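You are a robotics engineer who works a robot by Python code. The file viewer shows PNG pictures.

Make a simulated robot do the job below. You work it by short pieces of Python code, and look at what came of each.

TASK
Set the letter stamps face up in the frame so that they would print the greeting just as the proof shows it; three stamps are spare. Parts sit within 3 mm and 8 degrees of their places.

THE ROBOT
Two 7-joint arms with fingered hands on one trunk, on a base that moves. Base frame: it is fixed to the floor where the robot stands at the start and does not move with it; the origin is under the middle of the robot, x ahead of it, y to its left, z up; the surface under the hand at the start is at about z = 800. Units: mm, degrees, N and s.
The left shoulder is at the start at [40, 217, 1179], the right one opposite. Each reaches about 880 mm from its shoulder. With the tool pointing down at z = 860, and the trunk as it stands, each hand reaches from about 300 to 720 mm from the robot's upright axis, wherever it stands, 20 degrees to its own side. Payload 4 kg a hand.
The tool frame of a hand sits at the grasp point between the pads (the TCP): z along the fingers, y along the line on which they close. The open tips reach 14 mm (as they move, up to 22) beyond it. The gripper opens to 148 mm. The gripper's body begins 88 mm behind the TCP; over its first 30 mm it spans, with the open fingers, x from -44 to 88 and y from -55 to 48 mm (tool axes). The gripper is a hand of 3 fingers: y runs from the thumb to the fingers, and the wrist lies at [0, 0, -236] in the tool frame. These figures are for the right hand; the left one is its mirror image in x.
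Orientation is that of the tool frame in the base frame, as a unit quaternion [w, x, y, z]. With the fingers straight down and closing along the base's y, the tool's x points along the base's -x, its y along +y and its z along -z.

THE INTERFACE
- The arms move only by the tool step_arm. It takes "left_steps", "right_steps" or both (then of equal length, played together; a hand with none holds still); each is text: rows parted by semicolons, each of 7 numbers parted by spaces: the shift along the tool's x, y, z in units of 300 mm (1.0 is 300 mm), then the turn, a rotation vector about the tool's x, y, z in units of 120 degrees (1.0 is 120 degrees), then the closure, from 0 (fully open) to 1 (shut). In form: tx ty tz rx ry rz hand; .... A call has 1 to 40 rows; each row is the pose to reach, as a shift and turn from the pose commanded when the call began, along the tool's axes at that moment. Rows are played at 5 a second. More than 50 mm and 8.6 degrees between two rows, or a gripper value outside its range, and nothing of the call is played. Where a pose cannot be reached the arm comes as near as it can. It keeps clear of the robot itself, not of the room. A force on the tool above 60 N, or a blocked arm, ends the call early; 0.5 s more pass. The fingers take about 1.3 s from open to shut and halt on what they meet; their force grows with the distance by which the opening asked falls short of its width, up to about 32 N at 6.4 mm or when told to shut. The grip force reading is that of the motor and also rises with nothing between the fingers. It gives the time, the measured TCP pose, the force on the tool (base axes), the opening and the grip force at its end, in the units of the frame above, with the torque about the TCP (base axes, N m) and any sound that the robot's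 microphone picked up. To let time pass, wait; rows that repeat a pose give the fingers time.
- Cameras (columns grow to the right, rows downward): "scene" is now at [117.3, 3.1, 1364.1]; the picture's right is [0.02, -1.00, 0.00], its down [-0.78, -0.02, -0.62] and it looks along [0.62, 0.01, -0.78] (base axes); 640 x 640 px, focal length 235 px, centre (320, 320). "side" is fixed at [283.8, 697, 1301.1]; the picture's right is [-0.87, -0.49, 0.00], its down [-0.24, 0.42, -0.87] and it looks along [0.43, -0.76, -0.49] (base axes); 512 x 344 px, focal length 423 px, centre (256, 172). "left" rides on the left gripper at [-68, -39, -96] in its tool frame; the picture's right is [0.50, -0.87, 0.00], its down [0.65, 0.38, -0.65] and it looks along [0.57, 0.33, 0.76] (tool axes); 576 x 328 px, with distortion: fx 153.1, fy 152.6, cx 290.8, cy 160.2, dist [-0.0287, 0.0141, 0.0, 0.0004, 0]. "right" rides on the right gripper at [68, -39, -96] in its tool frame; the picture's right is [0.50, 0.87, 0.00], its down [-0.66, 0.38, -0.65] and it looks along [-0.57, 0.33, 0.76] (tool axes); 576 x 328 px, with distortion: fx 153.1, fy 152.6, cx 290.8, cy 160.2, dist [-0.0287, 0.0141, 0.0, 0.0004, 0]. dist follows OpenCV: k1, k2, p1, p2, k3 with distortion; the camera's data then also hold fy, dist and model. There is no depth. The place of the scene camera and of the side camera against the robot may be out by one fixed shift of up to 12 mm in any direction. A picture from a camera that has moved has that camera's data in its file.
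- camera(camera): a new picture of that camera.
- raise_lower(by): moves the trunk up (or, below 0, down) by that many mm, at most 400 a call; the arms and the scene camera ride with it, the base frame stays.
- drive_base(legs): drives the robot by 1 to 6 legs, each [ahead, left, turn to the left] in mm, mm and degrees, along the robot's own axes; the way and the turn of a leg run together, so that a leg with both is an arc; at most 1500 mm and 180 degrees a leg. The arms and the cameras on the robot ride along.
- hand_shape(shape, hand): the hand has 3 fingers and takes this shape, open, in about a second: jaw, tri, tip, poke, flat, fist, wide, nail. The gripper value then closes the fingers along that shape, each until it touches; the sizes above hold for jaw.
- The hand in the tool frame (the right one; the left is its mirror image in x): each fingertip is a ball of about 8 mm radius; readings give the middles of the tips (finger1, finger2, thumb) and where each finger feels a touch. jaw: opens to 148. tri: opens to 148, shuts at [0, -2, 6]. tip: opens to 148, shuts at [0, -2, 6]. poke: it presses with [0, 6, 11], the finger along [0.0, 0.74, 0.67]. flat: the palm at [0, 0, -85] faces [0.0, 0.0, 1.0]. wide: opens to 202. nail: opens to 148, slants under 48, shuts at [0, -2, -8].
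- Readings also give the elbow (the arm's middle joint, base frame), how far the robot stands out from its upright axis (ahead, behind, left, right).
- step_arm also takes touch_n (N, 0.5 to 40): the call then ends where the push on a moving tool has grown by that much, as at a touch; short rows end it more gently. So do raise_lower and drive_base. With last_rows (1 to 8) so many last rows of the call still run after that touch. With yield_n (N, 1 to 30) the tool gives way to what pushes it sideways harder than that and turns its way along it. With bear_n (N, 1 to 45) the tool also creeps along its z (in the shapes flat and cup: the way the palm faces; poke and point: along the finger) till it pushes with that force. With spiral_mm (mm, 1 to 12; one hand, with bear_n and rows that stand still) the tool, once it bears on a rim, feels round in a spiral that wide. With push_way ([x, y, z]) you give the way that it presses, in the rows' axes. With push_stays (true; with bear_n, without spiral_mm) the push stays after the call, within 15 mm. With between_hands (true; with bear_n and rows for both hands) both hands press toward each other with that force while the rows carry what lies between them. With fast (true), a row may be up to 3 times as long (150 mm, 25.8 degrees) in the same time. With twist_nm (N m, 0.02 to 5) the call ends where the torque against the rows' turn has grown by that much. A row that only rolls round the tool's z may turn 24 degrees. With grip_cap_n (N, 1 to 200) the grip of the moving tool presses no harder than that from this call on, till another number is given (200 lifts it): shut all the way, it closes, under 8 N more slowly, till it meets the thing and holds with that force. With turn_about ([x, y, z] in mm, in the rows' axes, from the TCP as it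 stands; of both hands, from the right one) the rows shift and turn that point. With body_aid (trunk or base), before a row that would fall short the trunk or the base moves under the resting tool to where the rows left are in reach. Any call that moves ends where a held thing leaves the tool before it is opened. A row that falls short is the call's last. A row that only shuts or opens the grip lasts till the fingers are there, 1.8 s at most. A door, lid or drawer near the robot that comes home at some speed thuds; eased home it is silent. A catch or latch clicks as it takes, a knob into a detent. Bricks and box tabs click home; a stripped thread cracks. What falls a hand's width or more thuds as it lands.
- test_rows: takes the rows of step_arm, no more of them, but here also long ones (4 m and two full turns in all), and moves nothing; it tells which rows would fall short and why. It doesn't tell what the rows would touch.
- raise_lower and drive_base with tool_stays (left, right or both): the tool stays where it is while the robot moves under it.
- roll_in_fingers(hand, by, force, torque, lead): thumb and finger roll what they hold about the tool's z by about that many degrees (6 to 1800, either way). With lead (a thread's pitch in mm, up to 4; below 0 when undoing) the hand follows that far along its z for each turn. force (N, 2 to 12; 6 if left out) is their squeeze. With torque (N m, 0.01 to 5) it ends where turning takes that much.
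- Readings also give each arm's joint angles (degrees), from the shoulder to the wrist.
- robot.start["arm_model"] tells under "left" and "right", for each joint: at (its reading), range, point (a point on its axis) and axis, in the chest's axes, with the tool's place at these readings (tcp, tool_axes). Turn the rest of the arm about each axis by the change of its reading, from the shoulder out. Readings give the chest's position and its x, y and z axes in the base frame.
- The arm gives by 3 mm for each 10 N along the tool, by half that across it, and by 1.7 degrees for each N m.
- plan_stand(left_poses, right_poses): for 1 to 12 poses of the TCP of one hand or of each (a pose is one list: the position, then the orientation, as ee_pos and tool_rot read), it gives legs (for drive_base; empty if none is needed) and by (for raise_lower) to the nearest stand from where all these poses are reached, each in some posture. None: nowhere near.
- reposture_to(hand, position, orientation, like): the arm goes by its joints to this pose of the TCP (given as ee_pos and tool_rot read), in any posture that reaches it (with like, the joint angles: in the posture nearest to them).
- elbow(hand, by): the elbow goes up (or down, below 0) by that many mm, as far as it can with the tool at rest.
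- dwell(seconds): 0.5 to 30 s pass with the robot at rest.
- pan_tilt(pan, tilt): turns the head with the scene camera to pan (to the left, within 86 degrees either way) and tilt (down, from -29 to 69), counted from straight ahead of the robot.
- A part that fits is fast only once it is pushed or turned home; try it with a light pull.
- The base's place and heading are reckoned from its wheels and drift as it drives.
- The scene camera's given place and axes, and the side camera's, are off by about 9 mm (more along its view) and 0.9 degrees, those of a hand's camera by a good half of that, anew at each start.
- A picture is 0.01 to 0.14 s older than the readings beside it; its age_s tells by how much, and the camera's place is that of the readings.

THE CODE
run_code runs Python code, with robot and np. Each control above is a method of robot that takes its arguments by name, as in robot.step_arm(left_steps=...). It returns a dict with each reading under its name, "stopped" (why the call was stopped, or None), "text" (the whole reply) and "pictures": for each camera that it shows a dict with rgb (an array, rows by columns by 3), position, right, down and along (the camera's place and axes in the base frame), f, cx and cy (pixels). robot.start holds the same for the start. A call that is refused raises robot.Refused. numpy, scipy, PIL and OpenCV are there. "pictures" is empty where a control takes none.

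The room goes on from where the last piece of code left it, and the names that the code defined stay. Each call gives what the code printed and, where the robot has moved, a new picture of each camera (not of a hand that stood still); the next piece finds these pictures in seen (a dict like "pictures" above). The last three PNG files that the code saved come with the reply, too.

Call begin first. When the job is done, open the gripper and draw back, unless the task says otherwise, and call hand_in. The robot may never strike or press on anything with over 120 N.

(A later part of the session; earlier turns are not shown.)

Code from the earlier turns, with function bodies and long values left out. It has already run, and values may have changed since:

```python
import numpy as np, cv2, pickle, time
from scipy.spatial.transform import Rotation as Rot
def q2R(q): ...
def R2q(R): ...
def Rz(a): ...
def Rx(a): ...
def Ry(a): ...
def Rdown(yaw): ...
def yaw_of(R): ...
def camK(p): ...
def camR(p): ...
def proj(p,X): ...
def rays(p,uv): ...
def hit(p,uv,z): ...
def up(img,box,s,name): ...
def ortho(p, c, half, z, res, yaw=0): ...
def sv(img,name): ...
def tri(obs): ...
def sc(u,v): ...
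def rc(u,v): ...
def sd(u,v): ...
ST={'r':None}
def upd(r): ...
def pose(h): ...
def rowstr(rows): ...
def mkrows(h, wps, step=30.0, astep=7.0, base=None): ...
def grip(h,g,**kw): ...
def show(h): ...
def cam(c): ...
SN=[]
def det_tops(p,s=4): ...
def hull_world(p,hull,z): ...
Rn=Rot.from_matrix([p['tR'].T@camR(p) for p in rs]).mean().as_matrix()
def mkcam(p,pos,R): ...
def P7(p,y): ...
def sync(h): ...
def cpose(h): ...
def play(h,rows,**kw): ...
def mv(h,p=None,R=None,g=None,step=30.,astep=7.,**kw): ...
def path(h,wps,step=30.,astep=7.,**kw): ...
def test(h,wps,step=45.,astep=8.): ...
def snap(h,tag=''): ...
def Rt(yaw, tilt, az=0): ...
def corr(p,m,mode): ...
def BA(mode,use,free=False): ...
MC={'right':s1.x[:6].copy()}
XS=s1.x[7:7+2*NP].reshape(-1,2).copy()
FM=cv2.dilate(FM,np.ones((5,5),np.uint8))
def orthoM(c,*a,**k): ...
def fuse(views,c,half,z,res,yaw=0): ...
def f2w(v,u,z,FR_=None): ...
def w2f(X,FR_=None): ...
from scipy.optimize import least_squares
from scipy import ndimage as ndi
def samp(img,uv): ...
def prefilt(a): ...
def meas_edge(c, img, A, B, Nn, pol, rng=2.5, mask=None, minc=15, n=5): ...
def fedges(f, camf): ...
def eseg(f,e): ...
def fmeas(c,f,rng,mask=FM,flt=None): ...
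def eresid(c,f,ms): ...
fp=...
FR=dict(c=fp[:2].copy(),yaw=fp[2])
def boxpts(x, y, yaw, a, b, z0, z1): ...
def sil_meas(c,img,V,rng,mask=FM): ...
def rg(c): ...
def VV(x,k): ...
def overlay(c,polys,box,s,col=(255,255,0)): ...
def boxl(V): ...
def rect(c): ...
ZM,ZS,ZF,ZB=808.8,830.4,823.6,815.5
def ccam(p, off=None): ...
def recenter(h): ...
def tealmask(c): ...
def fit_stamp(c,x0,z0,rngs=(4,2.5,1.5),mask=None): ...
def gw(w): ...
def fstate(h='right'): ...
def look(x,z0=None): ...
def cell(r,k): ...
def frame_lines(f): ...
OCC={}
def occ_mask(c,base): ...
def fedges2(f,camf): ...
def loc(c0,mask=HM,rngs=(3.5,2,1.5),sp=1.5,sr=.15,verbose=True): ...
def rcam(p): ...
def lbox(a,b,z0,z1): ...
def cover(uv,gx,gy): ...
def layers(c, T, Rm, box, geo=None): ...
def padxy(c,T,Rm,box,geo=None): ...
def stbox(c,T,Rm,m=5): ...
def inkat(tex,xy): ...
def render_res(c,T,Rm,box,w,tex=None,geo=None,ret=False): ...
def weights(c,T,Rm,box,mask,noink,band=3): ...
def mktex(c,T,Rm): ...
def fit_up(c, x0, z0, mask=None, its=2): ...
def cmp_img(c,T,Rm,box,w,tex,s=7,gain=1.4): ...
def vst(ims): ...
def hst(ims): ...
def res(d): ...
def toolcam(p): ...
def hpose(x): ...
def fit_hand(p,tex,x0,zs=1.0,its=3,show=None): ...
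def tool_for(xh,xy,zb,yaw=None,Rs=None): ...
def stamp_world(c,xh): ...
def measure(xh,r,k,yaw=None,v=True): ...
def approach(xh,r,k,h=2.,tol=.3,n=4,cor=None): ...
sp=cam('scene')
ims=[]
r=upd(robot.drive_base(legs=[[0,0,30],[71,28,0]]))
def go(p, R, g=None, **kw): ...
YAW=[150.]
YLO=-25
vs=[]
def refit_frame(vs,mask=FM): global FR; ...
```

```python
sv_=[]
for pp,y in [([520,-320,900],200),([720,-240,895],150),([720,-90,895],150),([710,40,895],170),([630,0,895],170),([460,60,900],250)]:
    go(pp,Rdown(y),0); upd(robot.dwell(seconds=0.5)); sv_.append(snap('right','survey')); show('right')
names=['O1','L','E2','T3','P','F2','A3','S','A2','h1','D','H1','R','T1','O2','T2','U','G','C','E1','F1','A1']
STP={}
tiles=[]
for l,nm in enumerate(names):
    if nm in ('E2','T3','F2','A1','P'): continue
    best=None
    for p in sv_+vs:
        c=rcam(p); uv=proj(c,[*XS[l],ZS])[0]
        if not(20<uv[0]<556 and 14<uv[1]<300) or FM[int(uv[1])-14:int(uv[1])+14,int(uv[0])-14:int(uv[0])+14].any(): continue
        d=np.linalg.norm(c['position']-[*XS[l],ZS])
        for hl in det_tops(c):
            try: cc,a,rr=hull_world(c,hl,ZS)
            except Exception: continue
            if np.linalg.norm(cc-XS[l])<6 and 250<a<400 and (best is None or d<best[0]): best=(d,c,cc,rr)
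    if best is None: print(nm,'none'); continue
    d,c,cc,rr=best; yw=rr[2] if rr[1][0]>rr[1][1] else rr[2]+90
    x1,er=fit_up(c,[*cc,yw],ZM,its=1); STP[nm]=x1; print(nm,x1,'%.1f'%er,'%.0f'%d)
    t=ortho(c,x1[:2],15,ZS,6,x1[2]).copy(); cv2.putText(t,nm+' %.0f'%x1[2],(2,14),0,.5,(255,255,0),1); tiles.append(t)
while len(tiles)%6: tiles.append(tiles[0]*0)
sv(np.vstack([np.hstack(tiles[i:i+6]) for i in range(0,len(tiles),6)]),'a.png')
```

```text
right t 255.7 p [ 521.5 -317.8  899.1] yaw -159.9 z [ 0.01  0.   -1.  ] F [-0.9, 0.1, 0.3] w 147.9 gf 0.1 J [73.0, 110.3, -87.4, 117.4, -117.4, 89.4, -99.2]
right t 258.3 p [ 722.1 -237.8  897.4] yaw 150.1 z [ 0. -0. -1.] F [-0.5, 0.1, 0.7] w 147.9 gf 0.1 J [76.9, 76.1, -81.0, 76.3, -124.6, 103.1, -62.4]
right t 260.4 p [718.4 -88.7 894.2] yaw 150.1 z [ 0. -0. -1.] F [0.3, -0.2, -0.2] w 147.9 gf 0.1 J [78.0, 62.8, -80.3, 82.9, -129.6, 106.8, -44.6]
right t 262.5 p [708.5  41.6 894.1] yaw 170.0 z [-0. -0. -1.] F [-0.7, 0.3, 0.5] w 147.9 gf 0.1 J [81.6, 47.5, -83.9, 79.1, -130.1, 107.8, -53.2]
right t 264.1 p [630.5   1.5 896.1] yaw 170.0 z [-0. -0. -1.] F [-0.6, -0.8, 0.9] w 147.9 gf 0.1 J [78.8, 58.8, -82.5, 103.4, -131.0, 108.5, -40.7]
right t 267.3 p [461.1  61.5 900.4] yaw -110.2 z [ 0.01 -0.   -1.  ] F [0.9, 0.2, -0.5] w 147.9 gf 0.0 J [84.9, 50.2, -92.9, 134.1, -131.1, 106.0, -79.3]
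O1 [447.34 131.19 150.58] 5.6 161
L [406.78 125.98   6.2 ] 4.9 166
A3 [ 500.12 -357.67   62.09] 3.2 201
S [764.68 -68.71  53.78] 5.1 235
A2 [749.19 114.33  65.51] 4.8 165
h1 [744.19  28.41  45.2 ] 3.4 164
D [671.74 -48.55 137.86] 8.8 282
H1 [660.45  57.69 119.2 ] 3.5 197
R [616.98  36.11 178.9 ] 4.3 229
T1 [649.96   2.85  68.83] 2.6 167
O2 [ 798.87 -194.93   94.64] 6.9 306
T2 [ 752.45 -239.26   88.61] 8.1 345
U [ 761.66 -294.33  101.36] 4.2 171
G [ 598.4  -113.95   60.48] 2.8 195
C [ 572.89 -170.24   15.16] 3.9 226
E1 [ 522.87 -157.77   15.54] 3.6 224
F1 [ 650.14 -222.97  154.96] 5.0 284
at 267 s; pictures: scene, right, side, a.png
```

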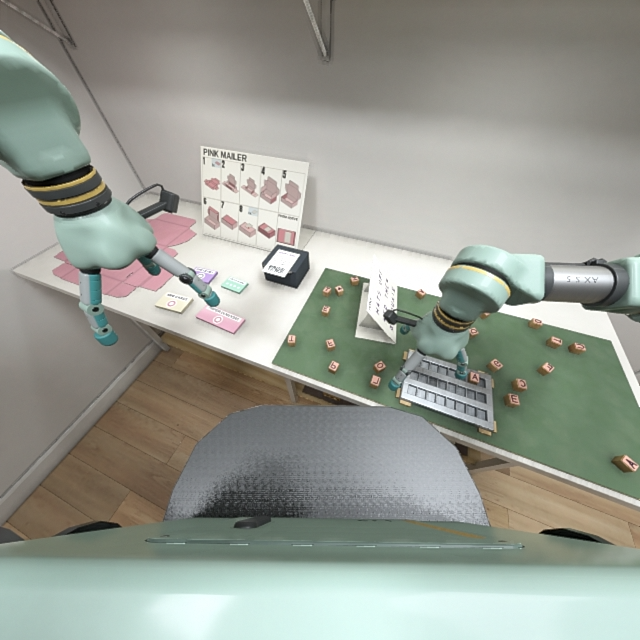

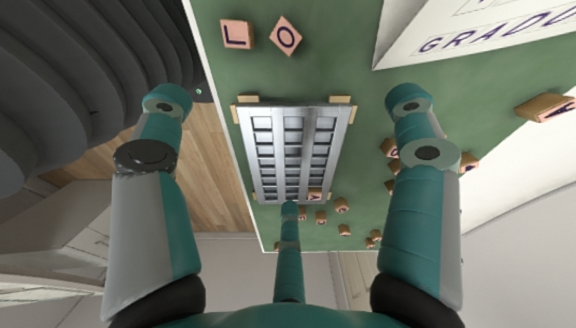

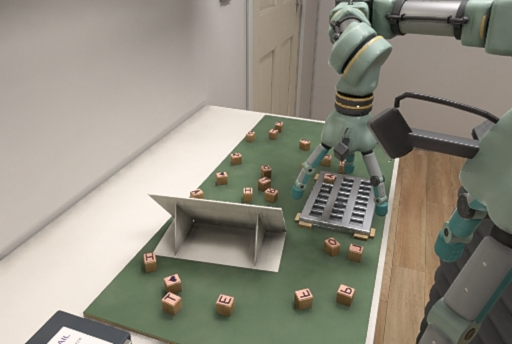

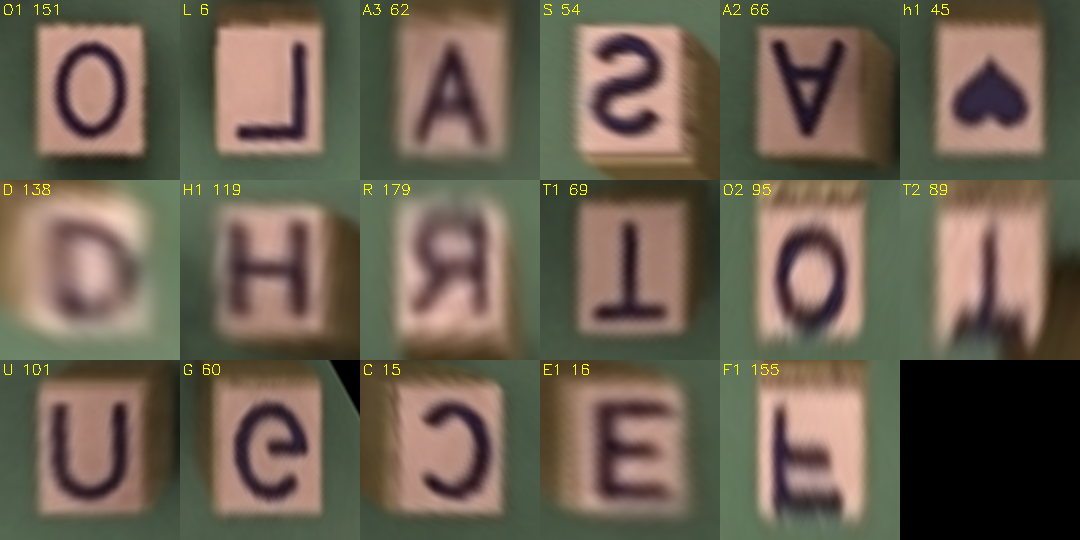

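```python
for nm in ('A2','h1','D','T1','T2','G','E1','F1'): STP[nm][2]+=180
src6 = r'''
def gw(w): return 1-w/147.8
def go(p,yaw,g=None,R=None,step=35):
    p0,Rc=cpose('right'); y0=YAW[0]+((yaw_of(Rc)-YAW[0]+180)%360-180); p=np.array(p,float)
    n=int(abs(yaw-y0)//170)+1
    for i in range(1,n+1):
        r=mv('right',p0+(p-p0)*i/n,(R if (R is not None and i==n) else Rdown(y0+(yaw-y0)*i/n)),g,step=step,astep=8.2)
        YAW[0]=y0+(yaw-y0)*i/n
        if r['stopped']: raise RuntimeError('stopped')
    return r
def boxdist(P,c,yaw,hv,hu,ztop):
    q=w2f(P,dict(c=c,yaw=yaw)); d=np.stack([abs(q[:,0])-hv,abs(q[:,1])-hu,q[:,2]-ztop],1)
    return np.linalg.norm(np.maximum(d,0),axis=1)+np.minimum(d.max(1),0)
def clearance(tcp,yaw,w,skip=()):
    r=w/2+8; s=np.arange(0,32,2.); pts=[]
    for a in (30,150,270):
        d=np.array([np.cos(np.radians(a+yaw)),np.sin(np.radians(a+yaw))])
        pts+=[np.r_[tcp[:2]+d*(r+1+t*.707),tcp[2]-5.5+t*.707] for t in s]
    P=np.array(pts); out=[(boxdist(P,x[:2],x[2],10.8,8.8,ZS).min()-9.7,n) for n,x in STP.items() if n not in skip]
    out.append((boxdist(P,FR['c'],FR['yaw'],fp[5],fp[4],ZF).min()-9.7,'frame'))
    out+=[(boxdist(P,cell(*k),FR['yaw'],10.8,8.8,ZB+21.7).min()-9.7,k) for k in OCC if k not in skip]
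    return min(out,key=lambda t:t[0])
YOFF=9.0; ZG=834.3; CAP=8
def graspT(x,yaw): return np.r_[x[:2],ZG]-Rdown(yaw)@[0,YOFF,0]
def pick(nm,yaw,w=36,zc=885,show=None):
    # yaw: tool yaw (unwrapped); equals the stamp's yaw or that plus 180
    x=STP[nm].copy(); x[2]=yaw+((x[2]-yaw+90)%180-90); T=graspT(x,x[2])
    p0,_=cpose('right')
    if p0[2]<zc-3: mv('right',[*p0[:2],zc])
    go([*T[:2],zc],x[2],gw(70))
    mv('right',[*T[:2],856],g=gw(70),step=10); upd(robot.dwell(seconds=0.7))
    p=snap('right','hover'); c=rcam(p); x1,er=fit_up(c,x,ZM,its=2); tex=mktex(c,np.r_[x1[:2],ZM],Rz(x1[2]))
    # the same fit seen from the commanded pose
    cc=corr(p,MC['right'],'cmd'); dlt=cc['position']-c['position']; dy=yaw_of(p['cR'])-yaw_of(camR(c)@Rot.from_rotvec(np.radians(MC['right'][3:])).as_matrix().T@Rn.T); dy=(dy+180)%360-180
    print(nm,'fit',x1,'moved',x1-x,'rms %.1f'%er,'cmd-real',dlt,'%.2f'%dy)
    if er>8 or np.abs(x1-x)[:2].max()>4 or abs(x1[2]-x[2])>8: raise RuntimeError('bad fit')
    T=graspT(x1,x1[2]); cl=clearance(T,x1[2],w,(nm,)); 
    if cl[0]<0.5: raise RuntimeError('clearance %s'%(cl,))
    T=T+dlt*[1,1,.7]; R=Rdown(x1[2]+dy*.7); YAW[0]=x1[2]
    mv('right',T+[0,0,16],R,gw(w)); mv('right',T,R,step=4); upd(robot.dwell(seconds=0.5))
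    if ST['r'].get('right_touch') or abs(ST['r']['right_mean force'][2])>1.2:
        fstate(); raise RuntimeError('touch before closing')
    snap('right','pre')
    grip('right',1.0,grip_cap_n=CAP); upd(robot.dwell(seconds=0.8)); fstate()
    r=mv('right',T+[0,0,40],step=8)
    if r['stopped']: raise RuntimeError('lost')
    HELD.update(nm=nm,tex=tex,x=STP.pop(nm))
HELD={}
def inspect(spot,yaw,show=None,zc=885):
    p0,_=cpose('right')
    if p0[2]<zc-3: mv('right',[*p0[:2],zc])
    go([*spot,zc],yaw); mv('right',[*spot,864],step=10); upd(robot.dwell(seconds=0.7)); fstate()
    p=snap('right','held'); tc=ST['r'].get('right_touch'); y0=tc[2][1]+8.8 if tc and tc[2] else 7.5
    HELD['xh']=fit_hand(p,HELD['tex'],[0,y0,-3,0,0,0],show=show); HELD['ref']=p; HELD['yaw']=yaw
def slip(p):
    # shift of the letter in the picture against the inspection picture, px
    ref=HELD['ref']; c=toolcam(ref); T,Rm=hpose(HELD['xh']); box=stbox(c,T,Rm); xy=padxy(c,T,Rm,box)
    m=(abs(xy[...,0])<9.5)&(abs(xy[...,1])<7.5)&(tealmask(c)[box[1]:box[3],box[0]:box[2]]==0)
    ii,jj=np.nonzero(m); ii=ii+box[1]; jj=jj+box[0]; a=ref['rgb'][ii,jj,0].astype(float); b=p['rgb'][...,0].astype(float)[100:200,240:340]
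    def res(d):
        v=ndi.map_coordinates(b,[ii-100+d[1]-1,jj-240+d[0]-1],order=3); A=np.c_[v,v*(ii-ii.mean()),v*(jj-jj.mean()),np.ones(len(v))]
        return A@np.linalg.lstsq(A,a,rcond=None)[0]-a
    return least_squares(res,np.ones(2),diff_step=.03,max_nfev=15).x-1
BIAS={}
def meas(r,k,v=True):
    upd(robot.dwell(seconds=0.6)); p=snap('right','ins'); c=loc(rcam(p),verbose=False); T,Rs=stamp_world(c,HELD['xh'])
    e=w2f(T)-[r*fp[7],(k-3.5)*fp[6],ZF]; er=np.degrees(Rot.from_matrix(Rs@Rz(HELD['yaw']).T).as_rotvec())
    F=Rz(FR['yaw']).T@np.array(ST['r']['right_mean force']); sl=slip(p); HELD['c']=c
    if v: print('  n',c['n'],'e',e,'rot',er,'F',F,'slip',sl)
    return e,er,F,sl
def above(r,k):
    P_,R=tool_for(HELD['xh'],cell(r,k),ZF,yaw=HELD['yaw'])
    mv('right',P_+[0,0,26],R); mv('right',P_+[0,0,7],R,step=6)
    e,er,F,sl=meas(r,k)
    R=Rot.from_rotvec(np.radians(-er)).as_matrix()@R
    mv('right',P_+[0,0,7]-Rz(FR['yaw'])@(e-[0,0,4.5])*[.8,.8,1],R,step=2)
def descend(r,k,aim=(0,0),depth=4.,n=16):
    Rf=Rz(FR['yaw']); aim=np.array(aim,float); hold=0
    for i in range(n):
        e,er,F,sl=meas(r,k); d=e[:2]-aim
        if e[2]<-depth+.5 and F[2]<2.5 and np.abs(sl).max()<1.0: return 'in'
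        if F[2]>1.6 or np.abs(sl).max()>1.0: return 'touch'
        if e[2]>2.0: dz=-max(.7,min(e[2]-1.4,2.)); g=.7
        elif e[2]>-.8:
            g=.7
            if np.abs(d).max()>.3 and hold<3 and e[2]>.4: dz=-.1; hold+=1
            else: dz=-.9
        else: dz=-min(1.5,max(.6,e[2]+depth)); g=.3
        p0,_=cpose('right'); mv('right',p0+Rf@np.r_[np.clip(-g*d,-.8,.8),dz],step=1.)
    return 'out of steps'
def release(r,k,w=27):
    grip('right',gw(w)); upd(robot.dwell(seconds=0.6)); fstate(); snap('right','rel'); p0,_=cpose('right')
    mv('right',p0+[0,0,12],step=3); mv('right',p0+[0,0,40],None,0.,step=8); upd(robot.dwell(seconds=0.5))
    OCC[(r,k)]=HELD['nm']; TEX[(r,k)]=(HELD['tex'],HELD['yaw'])
    p=snap('right','chk'); c=loc(rcam(p),mask=FM,verbose=False)
    t=ortho(c,cell(r,k),(32,45),ZB+21.7,5,FR['yaw']).copy()
    for (r2,k2) in OCC:
        cx=int(225-(k2-k)*fp[6]*5); cy=int(160-(r2-r)*fp[7]*5); cv2.rectangle(t,(cx-43,cy-53),(cx+43,cy+53),(255,255,0),1)
    return t
TEX={}
'''
open('h6.py','w').write(src6); exec(src6)
YAW[0]=250
for nm,add in (('H1',0),('T1',180),('T2',180),('S',0),('S',180),('O2',0),('O2',180),('F1',180),('h1',180),('O1',0),('O1',180),('G',180),('R',180),('A2',180),('A3',180),('D',180),('U',180),('E1',180),('E1',0)):
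    x=STP[nm]; y=x[2]+add
    print(nm,'%.0f'%(y%360),[('%.1f'%c_[0],c_[1]) for c_ in (clearance(graspT(x,y),y,w,(nm,)) for w in (36,32))])
```

```text
H1 119 [('8.0', 'T1'), ('9.4', 'T1')]
T1 69 [('3.0', 'H1'), ('4.2', 'H1')]
T2 89 [('9.1', 'U'), ('10.0', 'U')]
S 54 [('47.0', 'h1'), ('48.3', 'h1')]
S 234 [('31.2', 'D'), ('32.1', 'D')]
O2 95 [('21.7', 'T2'), ('22.4', 'T2')]
O2 275 [('20.8', 'T2'), ('21.0', 'T2')]
F1 155 [('41.7', 'C'), ('42.5', 'C')]
h1 45 [('29.3', 'A2'), ('30.8', 'A2')]
O1 151 [('-4.2', 'L'), ('-3.0', 'L')]
O1 331 [('6.8', 'L'), ('6.6', 'L')]
G 60 [('14.5', 'C'), ('15.1', 'C')]
R 359 [('1.4', 'H1'), ('2.8', 'H1')]
A2 66 [('41.2', 'h1'), ('41.6', 'h1')]
A3 242 [('136.7', 'F1'), ('138.6', 'F1')]
D 138 [('16.2', 'T1'), ('16.2', 'T1')]
U 281 [('4.5', 'T2'), ('5.7', 'T2')]
E1 16 [('13.9', 'C'), ('13.9', 'C')]
E1 196 [('-1.5', 'frame'), ('-0.1', 'frame')]
at 267 s; pictures: none, as the robot has not moved
```

```python
t0=time.time(); sh=[]
pick('H1',119); inspect((568,-55),FR['yaw'],show=sh); print(time.time()-t0)
sv(sh[0],'a.png')
```

```text
H1 fit [660.93  56.34 120.01] moved [ 0.48 -1.36  0.81] rms 3.3 cmd-real [-1.33 -1.33  0.5 ] -0.14
w 12.7 gf 7.9 tips [[17.1, 7.5, 4.4], [-15.7, 7.3, 5.4], [0.4, -2.9, 2.8]] touch [[12.3, 8.0, 5.6], [-10.2, 7.9, 4.6], [-0.2, 3.2, 4.0]] F [0.1, 0.06, 0.15]
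w 12.9 gf 8.8 tips [[17.1, 7.5, 4.4], [-14.8, 6.9, 5.3], [-0.2, -2.7, 3.2]] touch [[11.8, 7.7, 4.9], [-9.7, 8.3, 4.3], [0.7, 3.4, 4.3]] F [0.28, 0.12, -0.11]
in hand: top [-1.25 13.06 -2.26] rot [-9.28  0.34 -1.57] bottom [ -1.43   9.57 -23.68] rms 7.2 sd [0.52 0.4  0.74 0.65 0.84 0.59]
37.659302949905396
at 286 s; pictures: scene, right, side, a.png
```

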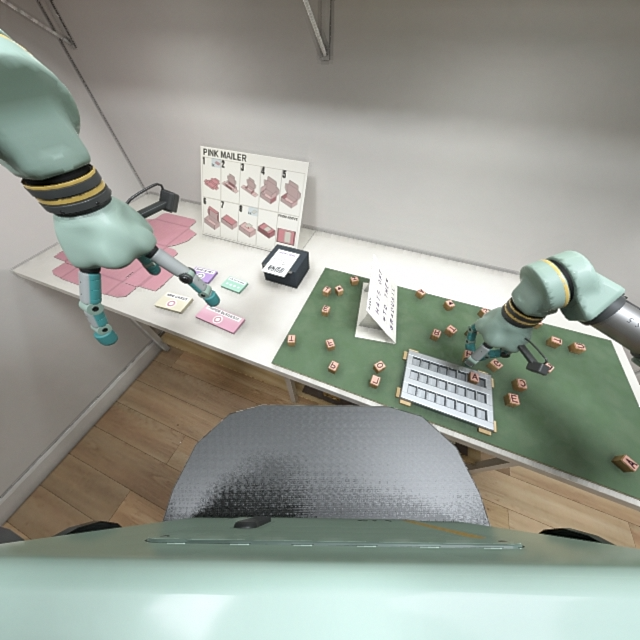

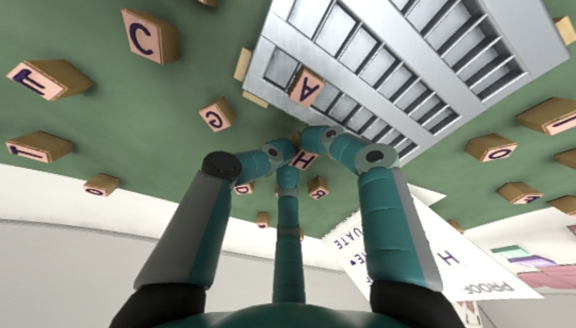

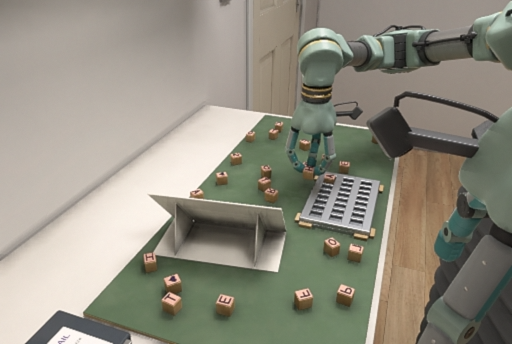

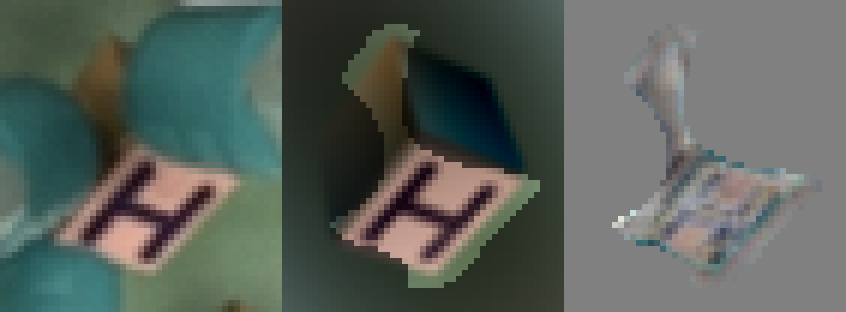

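```python
def setdown(xy,yaw):
    P_,R=tool_for(HELD['xh'],xy,ZM,yaw=yaw)
    mv('right',P_+[0,0,30],R); mv('right',P_+[0,0,4],R,step=6)
    for dz in (2,1,0,-1,-2,-3):
        mv('right',P_+[0,0,dz],R); upd(robot.dwell(seconds=0.5)); F=ST['r']['right_mean force']
        if F[2]>.9: break
    print('down at',dz,F)
    grip('right',gw(36)); upd(robot.dwell(seconds=0.5)); mv('right',P_+[0,0,25],R,step=6)
    STP[HELD['nm']]=np.r_[xy,yaw+((HELD['x'][2]-HELD.get('py',HELD['x'][2])+90)%360//180)*180]
setdown((598,-50),9.)
def regrip(nm,yaw,yoff,cap,stages=(),show=None):
    global YOFF
    YOFF=yoff; x=STP[nm]; T=graspT(x,yaw)
    mv('right',[*T[:2],856],Rdown(yaw),gw(70),step=10); upd(robot.dwell(seconds=0.7))
    p=snap('right','hover'); c=rcam(p); x1,er=fit_up(c,x,ZM,its=2); tex=mktex(c,np.r_[x1[:2],ZM],Rz(x1[2])); STP[nm]=x1
    dlt=corr(p,MC['right'],'cmd')['position']-c['position']; print('fit',x1,er,dlt)
    T=graspT(x1,x1[2])+dlt*[1,1,.7]; R=Rdown(x1[2])
    mv('right',T+[0,0,16],R,gw(36)); mv('right',T,R,step=4); upd(robot.dwell(seconds=0.5))
    fit_hand(snap('right','pre'),tex,[0,yoff,-3.5,0,0,0],its=1)
    for w in stages: grip('right',gw(w),grip_cap_n=cap); upd(robot.dwell(seconds=0.5)); fstate()
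    grip('right',1.0,grip_cap_n=cap); upd(robot.dwell(seconds=0.8)); fstate()
    mv('right',T+[0,0,30],step=8); upd(robot.dwell(seconds=0.7)); fstate()
    p=snap('right','held'); tc=ST['r'].get('right_touch'); y0=tc[2][1]+8.8 if tc and tc[2] else 7.5
    HELD.update(nm=nm,tex=tex,x=STP.pop(nm),ref=p,yaw=FR['yaw']); HELD['xh']=fit_hand(p,tex,[0,y0,-3,0,0,0],show=show,its=2)
sh=[]
regrip('H1',9.,7.,5,show=sh); setdown((598,-50),9.)
regrip('H1',9.,5.,5,show=sh); setdown((598,-50),9.)
regrip('H1',9.,7.,5,stages=(26,),show=sh)
sv(vst(sh),'a.png')
```

```text
down at 0 [-0.09, 0.64, 2.3]
fit [599.1  -48.76   8.67] 3.532767549637994 [-1.67 -0.45  1.17]
in hand: top [-0.26  6.98 -1.8 ] rot [-0.49  0.25  0.2 ] bottom [ -0.35   6.79 -23.5 ] rms 4.1 sd [0.24 0.16 0.33 0.4  0.41 0.27]
w 10.9 gf 4.3 tips [[17.0, 9.5, 6.7], [-16.3, 9.0, 5.3], [0.1, -4.6, 4.2]] touch [[11.3, 9.4, 5.9], [-9.4, 8.7, 6.1], [0.5, 1.8, 4.6]] F [0.11, -0.22, 0.06]
w 10.9 gf 5.2 tips [[17.0, 9.5, 6.7], [-16.3, 9.0, 5.3], [0.1, -4.6, 4.2]] touch [[12.0, 9.3, 5.5], [-9.7, 8.7, 5.8], [0.8, 1.1, 4.7]] F [0.12, 0.21, 0.15]
in hand: top [-1.39  9.94 -1.34] rot [-4.85  0.26 -0.75] bottom [ -1.5    8.11 -22.96] rms 5.3 sd [0.35 0.26 0.5  0.52 0.63 0.4 ]
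down at 0 [-0.03, 0.7, 1.99]
fit [598.97 -50.24   9.38] 3.3819424564822054 [-0.84 -0.14  1.65]
in hand: top [-0.45  5.13 -3.7 ] rot [-0.12 -0.34  0.13] bottom [ -0.32   5.09 -25.4 ] rms 4.3 sd [0.22 0.14 0.31 0.4  0.4  0.25]
w 14.0 gf 5.0 tips [[15.7, 8.2, 5.3], [-17.7, 9.3, 5.8], [0.1, -8.3, 5.3]] touch [[10.3, 8.2, 5.6], [-12.1, 8.7, 5.5], [-0.2, -1.9, 4.6]] F [0.11, 0.19, 0.17]
w 13.4 gf 4.9 tips [[16.7, 8.2, 5.5], [-17.3, 9.2, 6.2], [0.1, -8.3, 5.3]] touch [[11.3, 8.3, 4.9], [-11.1, 9.7, 6.2], [-0.2, -1.1, 4.5]] F [0.2, 0.38, 0.14]
in hand: top [ 1.01  8.98 -4.55] rot [-4.42  0.13  2.28] bottom [  1.     7.31 -26.19] rms 5.4 sd [0.41 0.28 0.58 0.64 0.73 0.44]
down at -1 [0.6, -0.1, 1.54]
fit [597.9  -51.49   9.38] 2.787632839791422 [-0.88 -0.3   0.86]
in hand: top [-0.18  7.61 -3.17] rot [-0.38  0.32 -0.33] bottom [ -0.31   7.47 -24.87] rms 4.4 sd [0.23 0.16 0.32 0.38 0.42 0.26]
w 25.9 gf 0.0 tips [[17.9, 11.1, 6.5], [-19.1, 11.5, 7.7], [-0.5, -21.2, 5.9]] touch [None, [-10.8, 11.4, 7.0], None] F [-0.09, 0.0, 0.58]
w 12.4 gf 4.9 tips [[17.1, 9.1, 5.4], [-17.1, 8.3, 4.4], [-0.4, -4.7, 5.8]] touch [[10.9, 9.1, 5.1], [-11.1, 9.4, 6.1], [0.2, 0.6, 5.3]] F [0.37, -0.1, -0.27]
w 11.8 gf 5.3 tips [[16.5, 7.4, 5.3], [-16.7, 7.7, 4.9], [0.0, -6.8, 5.6]] touch [[10.7, 9.1, 5.4], [-10.5, 7.7, 4.6], [0.1, -0.6, 5.1]] F [0.21, -0.09, -0.18]
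in hand: top [-0.1  10.13 -3.24] rot [-3.53  0.32 -0.29] bottom [ -0.23   8.8  -24.9 ] rms 5.8 sd [0.19 0.14 0.27 0.56 0.66 0.42]
at 343 s; pictures: scene, right, side, a.png
```

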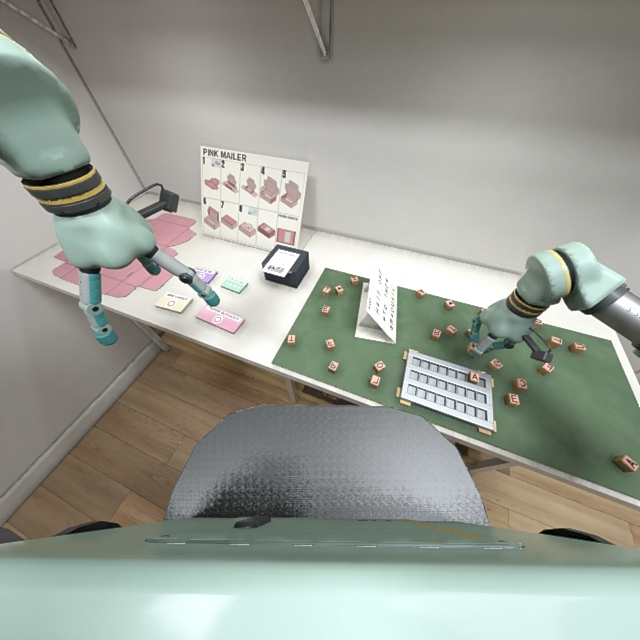

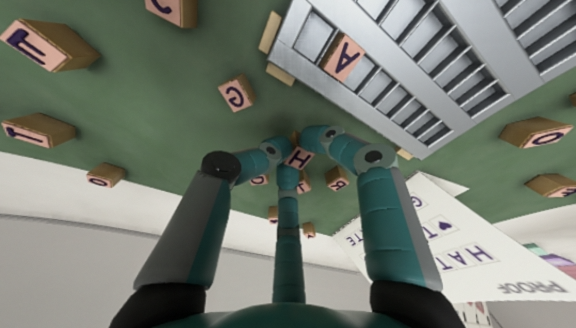

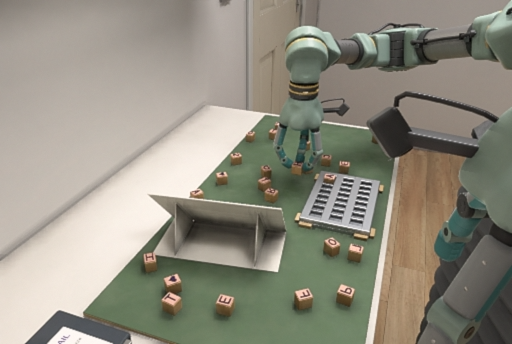

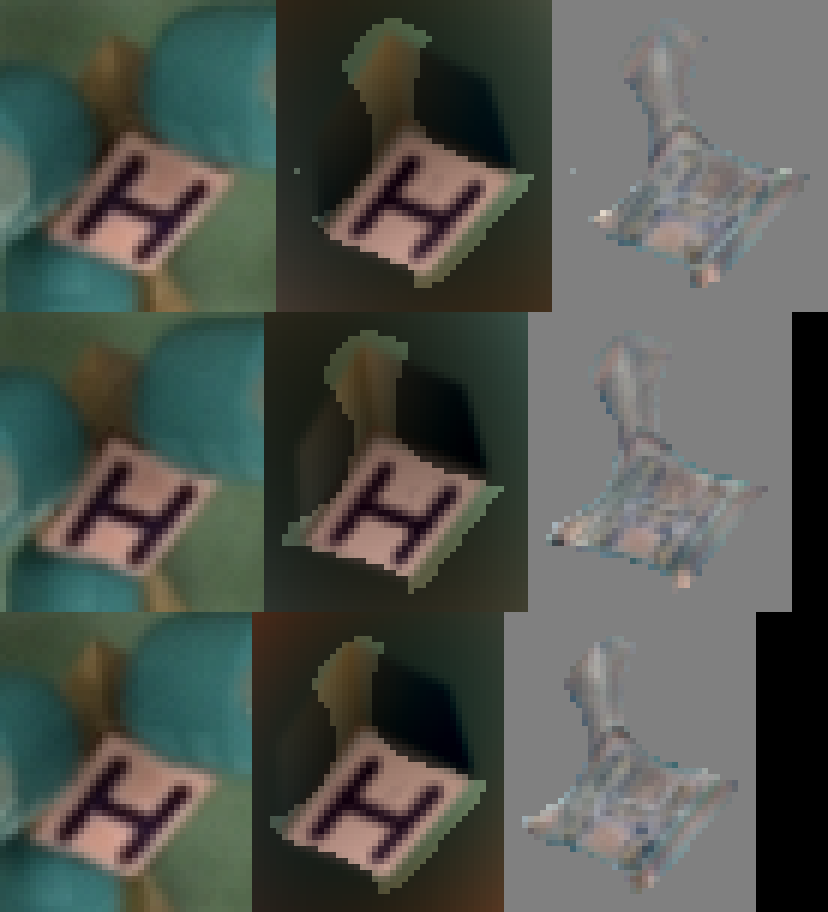

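```python
src7 = r'''
YOFF=6.; CAP=5
TCH=[]
def upd(r):
    ST['r']=r
    if r.get('stopped'): print('STOPPED:',r['stopped'])
    t=r.get('right_touch')
    if t and all(q is not None for q in t): TCH.append(np.array(t,float))
    return r
def fit_hand(p,tex,x0,zs=1.5,its=2,show=None,xs_=None):
    c=toolcam(p); x=np.array(x0,float); mask=tealmask(c); z0=x[2]; xp=x[0]
    for it in range(its):
        T,Rm=hpose(x); box=stbox(c,T,Rm); w=weights(c,T,Rm,box,mask,False); xs=x.copy()
        def res(d):
            y=xs+d-1; return np.r_[render_res(c,*hpose(y),box,w,tex),np.repeat((y[2]-z0)*15/zs/4,16),y[3:]*1.,np.repeat((y[0]-xp)*15/xs_/4 if xs_ else 0,16)]
        s=least_squares(res,np.ones(6),diff_step=.03,loss='soft_l1',f_scale=6,max_nfev=10,x_scale=[1,1,1,4,4,4]); x=xs+s.x-1
    T,Rm=hpose(x)
    print('in hand: top',x[:3],'rot',x[3:],'bottom',T,'rms %.1f'%np.sqrt(np.mean(s.fun**2)))
    if show is not None: show.append(cmp_img(c,T,Rm,box,w,tex,4,1.6))
    return x
def inspect(spot,yaw,show=None,zc=885):
    TCH.clear(); p0,_=cpose('right')
    if p0[2]<zc-3: mv('right',[*p0[:2],zc])
    go([*spot,zc],yaw); mv('right',[*spot,862],step=10)
    for i in range(4): upd(robot.dwell(seconds=0.5))
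    if len(TCH)<3: fstate(); raise RuntimeError('no three touches')
    t=np.mean(TCH,0); tx=-(t[0,0]+t[1,0])/2; ty=t[2,1]+9.3; print('touch x %.2f y %.2f'%(tx,ty),'z',t[:,2],'fy',t[:2,1],len(TCH))
    p=snap('right','held')
    HELD['xh']=fit_hand(p,HELD['tex'],[tx,ty,-3,-3,0,0],show=show,xs_=.25); HELD['ref']=p; HELD['yaw']=yaw
'''
open('h7.py','w').write(src7); exec(src7)
sh=[]; YAW[0]=9
inspect((570,-58),FR['yaw'],show=sh)
above(1,0); res_=descend(1,0); print(res_); fstate()
sv(hst([sh[0],overlay(HELD['c'],[],(255,110,325,180),5)*1.5]),'a.png')
```

```text
touch x -0.18 y 10.16 z [5.21 5.63 5.06] fy [7.99 7.24] 7
in hand: top [-0.31 10.38 -3.61] rot [-2.27 -1.06  2.56] bottom [  0.11   9.53 -25.29] rms 5.5
  n 41 e [ 1.57 -1.3   6.08] rot [-0.08  0.05 -0.  ] F [ 0.09 -0.2  -0.11] slip [0.11 0.51]
  n 42 e [-0.03  0.7   4.38] rot [-0.07  0.08  0.04] F [-0.   -0.2  -0.01] slip [0.2  0.54]
  n 42 e [-0.89  0.82  2.15] rot [-0.08  0.12  0.08] F [ 0.34 -0.22  0.4 ] slip [0.21 0.55]
  n 44 e [0.4  0.51 1.71] rot [-0.09  0.1   0.07] F [-0.19 -0.03 -0.17] slip [0.2  0.55]
  n 44 e [-0.26 -0.47  0.86] rot [-0.08  0.06  0.08] F [ 0.25 -0.04 -0.15] slip [0.21 0.55]
  n 44 e [-0.15 -0.4   0.91] rot [-0.08  0.07  0.1 ] F [-0.18 -0.2  -0.28] slip [0.22 0.54]
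  n 41 e [1.49 0.29 1.  ] rot [-0.08  0.06  0.03] F [0.18 0.35 0.05] slip [0.21 0.54]
  n 44 e [ 0.63 -0.24 -0.65] rot [-0.06  0.09  0.07] F [ 0.13 -0.32  0.05] slip [0.21 0.55]
  n 44 e [-0.15  0.69 -0.35] rot [-0.06  0.07  0.1 ] F [ 0.4  -0.46 -0.59] slip [0.21 0.55]
  n 43 e [-0.6  -0.24 -0.97] rot [-0.1   0.11  0.08] F [ 0.25  0.22 -0.02] slip [0.17 0.62]
  n 43 e [-0.04  0.08 -2.15] rot [-0.03  0.06  0.06] F [ 0.58 -0.    1.96] slip [0.19 0.99]
touch
w 12.3 gf 4.9 tips [[16.3, 8.2, 5.6], [-16.0, 7.5, 4.7], [0.2, -5.5, 5.5]] touch [[10.9, 8.6, 4.9], [-11.2, 6.9, 4.8], [0.6, 1.6, 5.4]] F [0.57, 0.09, 1.96]
at 365 s; pictures: scene, right, side, a.png
```

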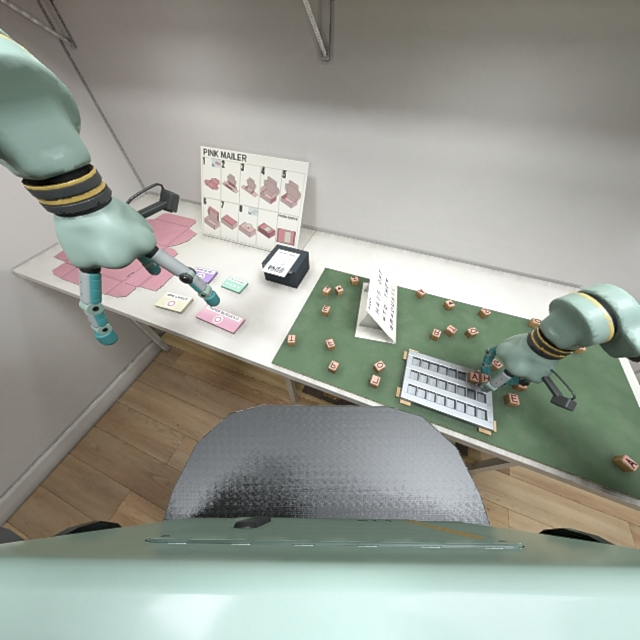

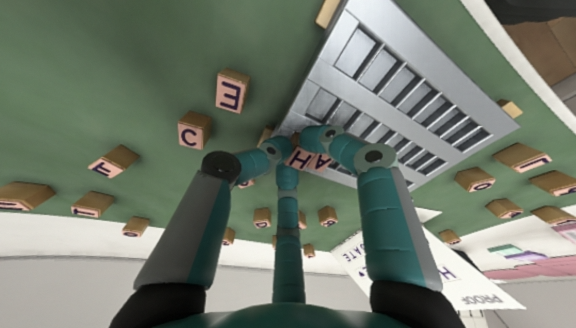

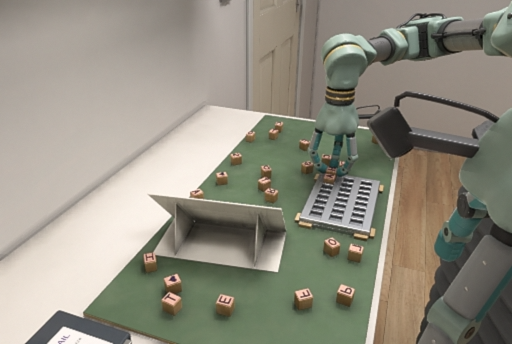

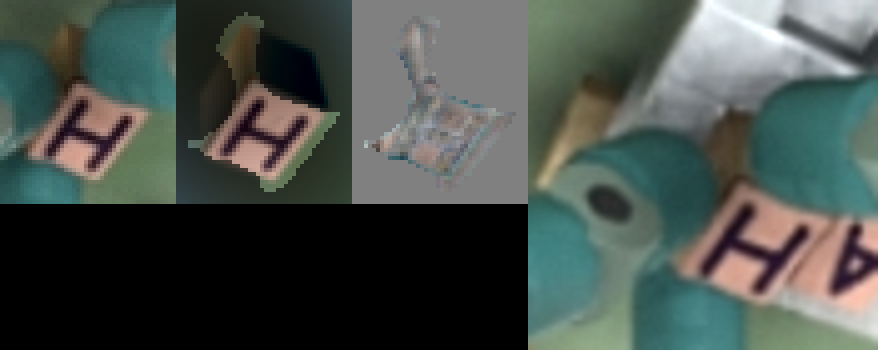

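```python
ins=[p for p in SN if p['tag']=='ins'][-11:]
sh=[]
for q in (ins[0],ins[4],ins[8],ins[10]):
    xq=fit_hand(q,HELD['tex'],HELD['xh'],show=sh,xs_=.25,its=1)
    c=loc(rcam(q),verbose=False); T,Rs=stamp_world(c,xq); print('   ',w2f(T)-[fp[7],-3.5*fp[6],ZF],np.degrees(Rot.from_matrix(Rs@Rz(HELD['yaw']).T).as_rotvec()))
sv(vst([hst(sh[:2]),hst(sh[2:])]),'a.png')
sv(hst([overlay(q,[],(272,120,322,178),8)*1.7 for q in (HELD['ref'],ins[4],ins[10])]),'b.png')
```

```text
in hand: top [-0.39 10.44 -2.96] rot [-1.89 -0.26  1.21] bottom [ -0.29   9.73 -24.64] rms 7.4
    [ 1.2  -1.11  6.74] [ 0.17  0.92 -1.34]
in hand: top [-0.76 10.26 -2.38] rot [-2.59 -0.19  1.69] bottom [ -0.67   9.28 -24.06] rms 7.1
    [-1.03 -0.74  2.09] [-0.53  0.9  -0.77]
in hand: top [-1.31  9.84 -1.55] rot [-3.79 -0.79  1.42] bottom [ -0.99   8.41 -23.2 ] rms 7.5
    [-1.26 -0.47  1.72] [-1.61  0.15 -1.02]
in hand: top [-0.6  10.29 -2.03] rot [-2.76 -1.19  1.84] bottom [ -0.13   9.25 -23.7 ] rms 7.9
    [-0.26 -0.26 -0.57] [-0.5  -0.12 -0.65]
at 365 s; pictures: a.png, b.png
```

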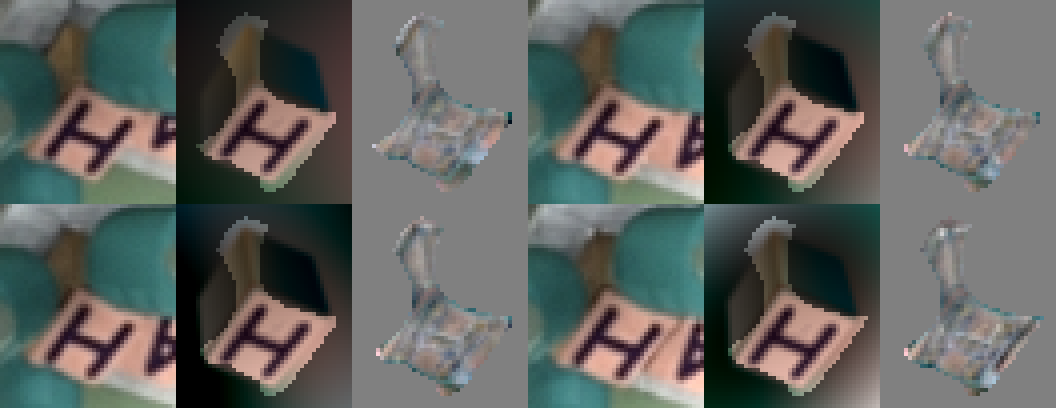

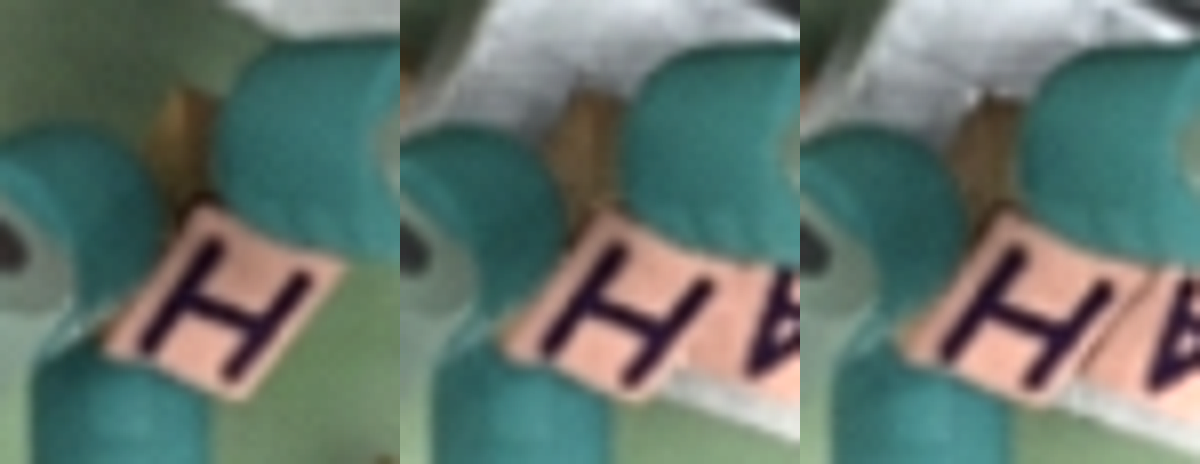

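```python
def wiggle(r,k,pts,zin=-3.6,fmax=2.6):
    Rf=Rz(FR['yaw']); c0,_=cpose('right'); z=c0[2]
    for d in pts:
        mv('right',np.r_[(c0+Rf@np.r_[d,0])[:2],z],step=1.); print(d,end='')
        e,er,F,sl=meas(r,k)
        while F[2]<1.2 and e[2]+sl[1]*1.3>zin:
            z-=.9; mv('right',np.r_[cpose('right')[0][:2],z],step=1.); print('   down',end=''); e,er,F,sl=meas(r,k)
        if e[2]+sl[1]*1.3<=zin: return 'in'
        if F[2]>fmax: z+=.4
    return 'not found'
print(wiggle(1,0,[(0,.8),(.8,.6),(.9,-.3),(0,-.9),(-.9,-.4),(-.8,.6),(0,0)]))
fstate()
sv(overlay(HELD['c'],[],(255,110,325,180),5)*1.5,'a.png')
```

```text
(0, 0.8)  n 40 e [-0.05  0.61 -3.64] rot [-0.07  0.08  0.03] F [ 0.4  -0.26  0.04] slip [0.2  0.71]
   down  n 41 e [-0.74  0.91 -3.13] rot [-0.06  0.07  0.02] F [ 1.77  0.04 -0.5 ] slip [0.29 0.66]
   down  n 41 e [-0.67  0.54 -4.33] rot [-0.08  0.11  0.04] F [ 0.77 -0.12  0.3 ] slip [0.4  0.94]
   down  n 41 e [-0.58  0.61 -4.37] rot [-0.05  0.14  0.08] F [0.6  0.05 0.41] slip [0.42 0.91]
   down  n 40 e [-0.31  0.33 -6.58] rot [-0.06  0.06  0.06] F [ 0.24 -0.01  0.16] slip [0.33 0.96]
in
w 12.2 gf 4.1 tips [[16.9, 8.9, 5.1], [-16.5, 7.9, 5.1], [0.2, -6.0, 4.9]] touch [[10.9, 9.9, 5.1], [-11.0, 8.6, 5.6], [-0.8, 0.8, 5.3]] F [0.24, 0.03, 0.16]
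at 371 s; pictures: scene, right, side, a.png
```

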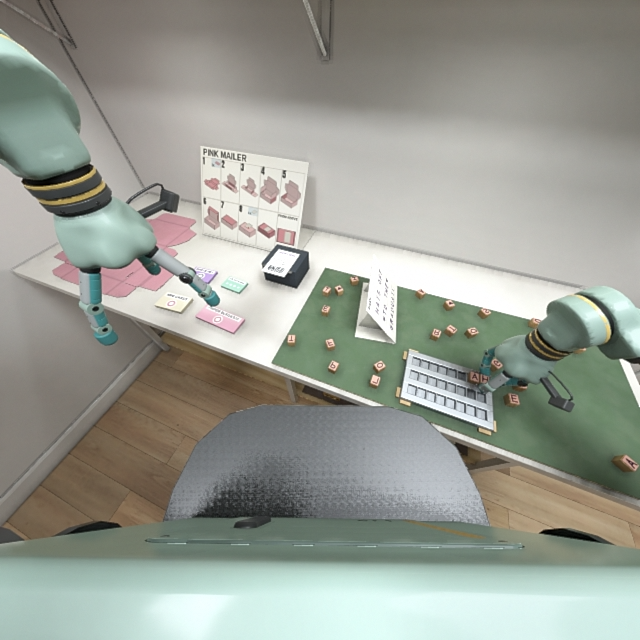

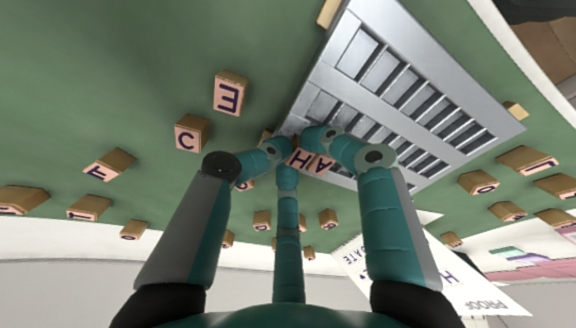

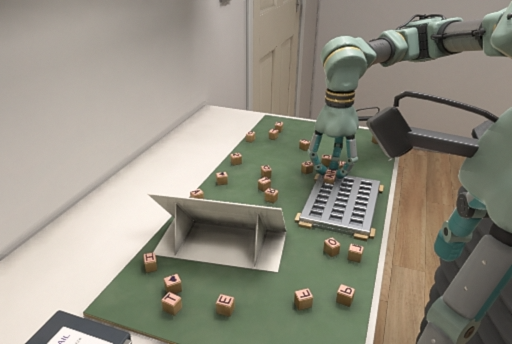

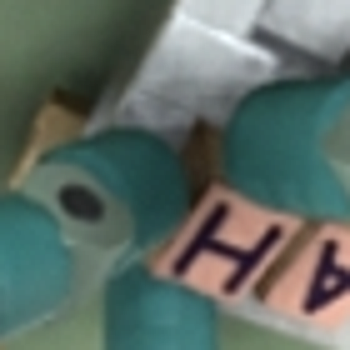

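```python
src8 = r'''
def insert(r,k,depth=4.,aim=None):
    sg=1 if abs(HELD['yaw']-FR['yaw'])<90 else -1
    aim=np.array([0.,.35])*sg if aim is None else np.array(aim,float)
    Rf=Rz(FR['yaw']); hold=0; zt=lambda e,sl:e[2]+max(0,sl[1])*1.3
    # down to the rim, steering by the camera
    for i in range(14):
        e,er,F,sl=meas(r,k); d=e[:2]-aim; z=zt(e,sl)
        if F[2]>1.3 or z<-1.2: break
        if z>2.0: dz=-max(.8,min(z-1.4,2.)); g=.5
        elif np.abs(d).max()>.55 and hold<3 and z>0: dz=-.2; hold+=1; g=.5
        else: dz=-1.; g=.4
        p0,_=cpose('right'); mv('right',p0+Rf@np.r_[np.clip(-g*d,-.7,.7),dz],step=1.)
    c0,_=cpose('right'); c0=c0-Rf@np.r_[np.clip(e[:2]-aim,-.7,.7)*.6,0]; zc=c0[2]
    pts=[(0,0),(0,.8),(.8,.4),(.7,-.6),(-.1,-.9),(-.9,-.4),(-.7,.7),(0,1.5),(1.2,1.),(1.5,-.2),(.8,-1.4),(-.6,-1.5),(-1.6,-.3),(-1.2,1.2)]; j=0
    for i in range(30):
        z=zt(e,sl)
        if z<-depth+.3 and F[2]<3: return 'in'
        if z<-2.4 and F[2]>=1.6: return 'in, bearing'
        if F[2]<1.6:
            zc-=1.; mv('right',np.r_[cpose('right')[0][:2],zc],step=1.); print('  down ',end='')
        else:
            if j>=len(pts): return 'not found'
            if F[2]>3.2: zc+=.5
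            mv('right',np.r_[(c0+Rf@np.r_[np.array(pts[j])*sg,0])[:2],zc],step=1.); print('  side',pts[j],end=''); j+=1
        e,er,F,sl=meas(r,k)
    return 'out of steps'
'''
open('h8.py','w').write(src8); exec(src8)
t=release(1,0); sh=[]
pick('T1',69); inspect((612,-35),FR['yaw']+180,show=sh)
sv(hst([t,sh[0]]),'a.png')
```

```text
w 26.7 gf 0.0 tips [[19.9, 10.9, 6.8], [-18.6, 10.4, 6.1], [-0.7, -21.5, 5.8]] touch None F [-0.31, -0.17, 0.02]
T1 fit [649.25   3.41  68.3 ] moved [-0.71  0.56 -0.53] rms 3.7 cmd-real [ 1.13 -1.21 -1.17] 0.03
w 11.9 gf 5.3 tips [[17.0, 8.9, 4.9], [-17.2, 9.4, 6.0], [0.1, -6.0, 5.0]] touch [[11.2, 8.9, 3.8], [-10.6, 9.3, 6.5], [0.3, 0.0, 4.5]] F [0.02, 0.41, 0.06]
touch x -0.07 y 9.40 z [4.71 5.93 4.97] fy [9.01 8.36] 7
in hand: top [ 0.09 10.05 -2.29] rot [-1.07 -0.48 -0.08] bottom [  0.27   9.64 -23.98] rms 5.9
at 394 s; pictures: scene, right, side, a.png
```

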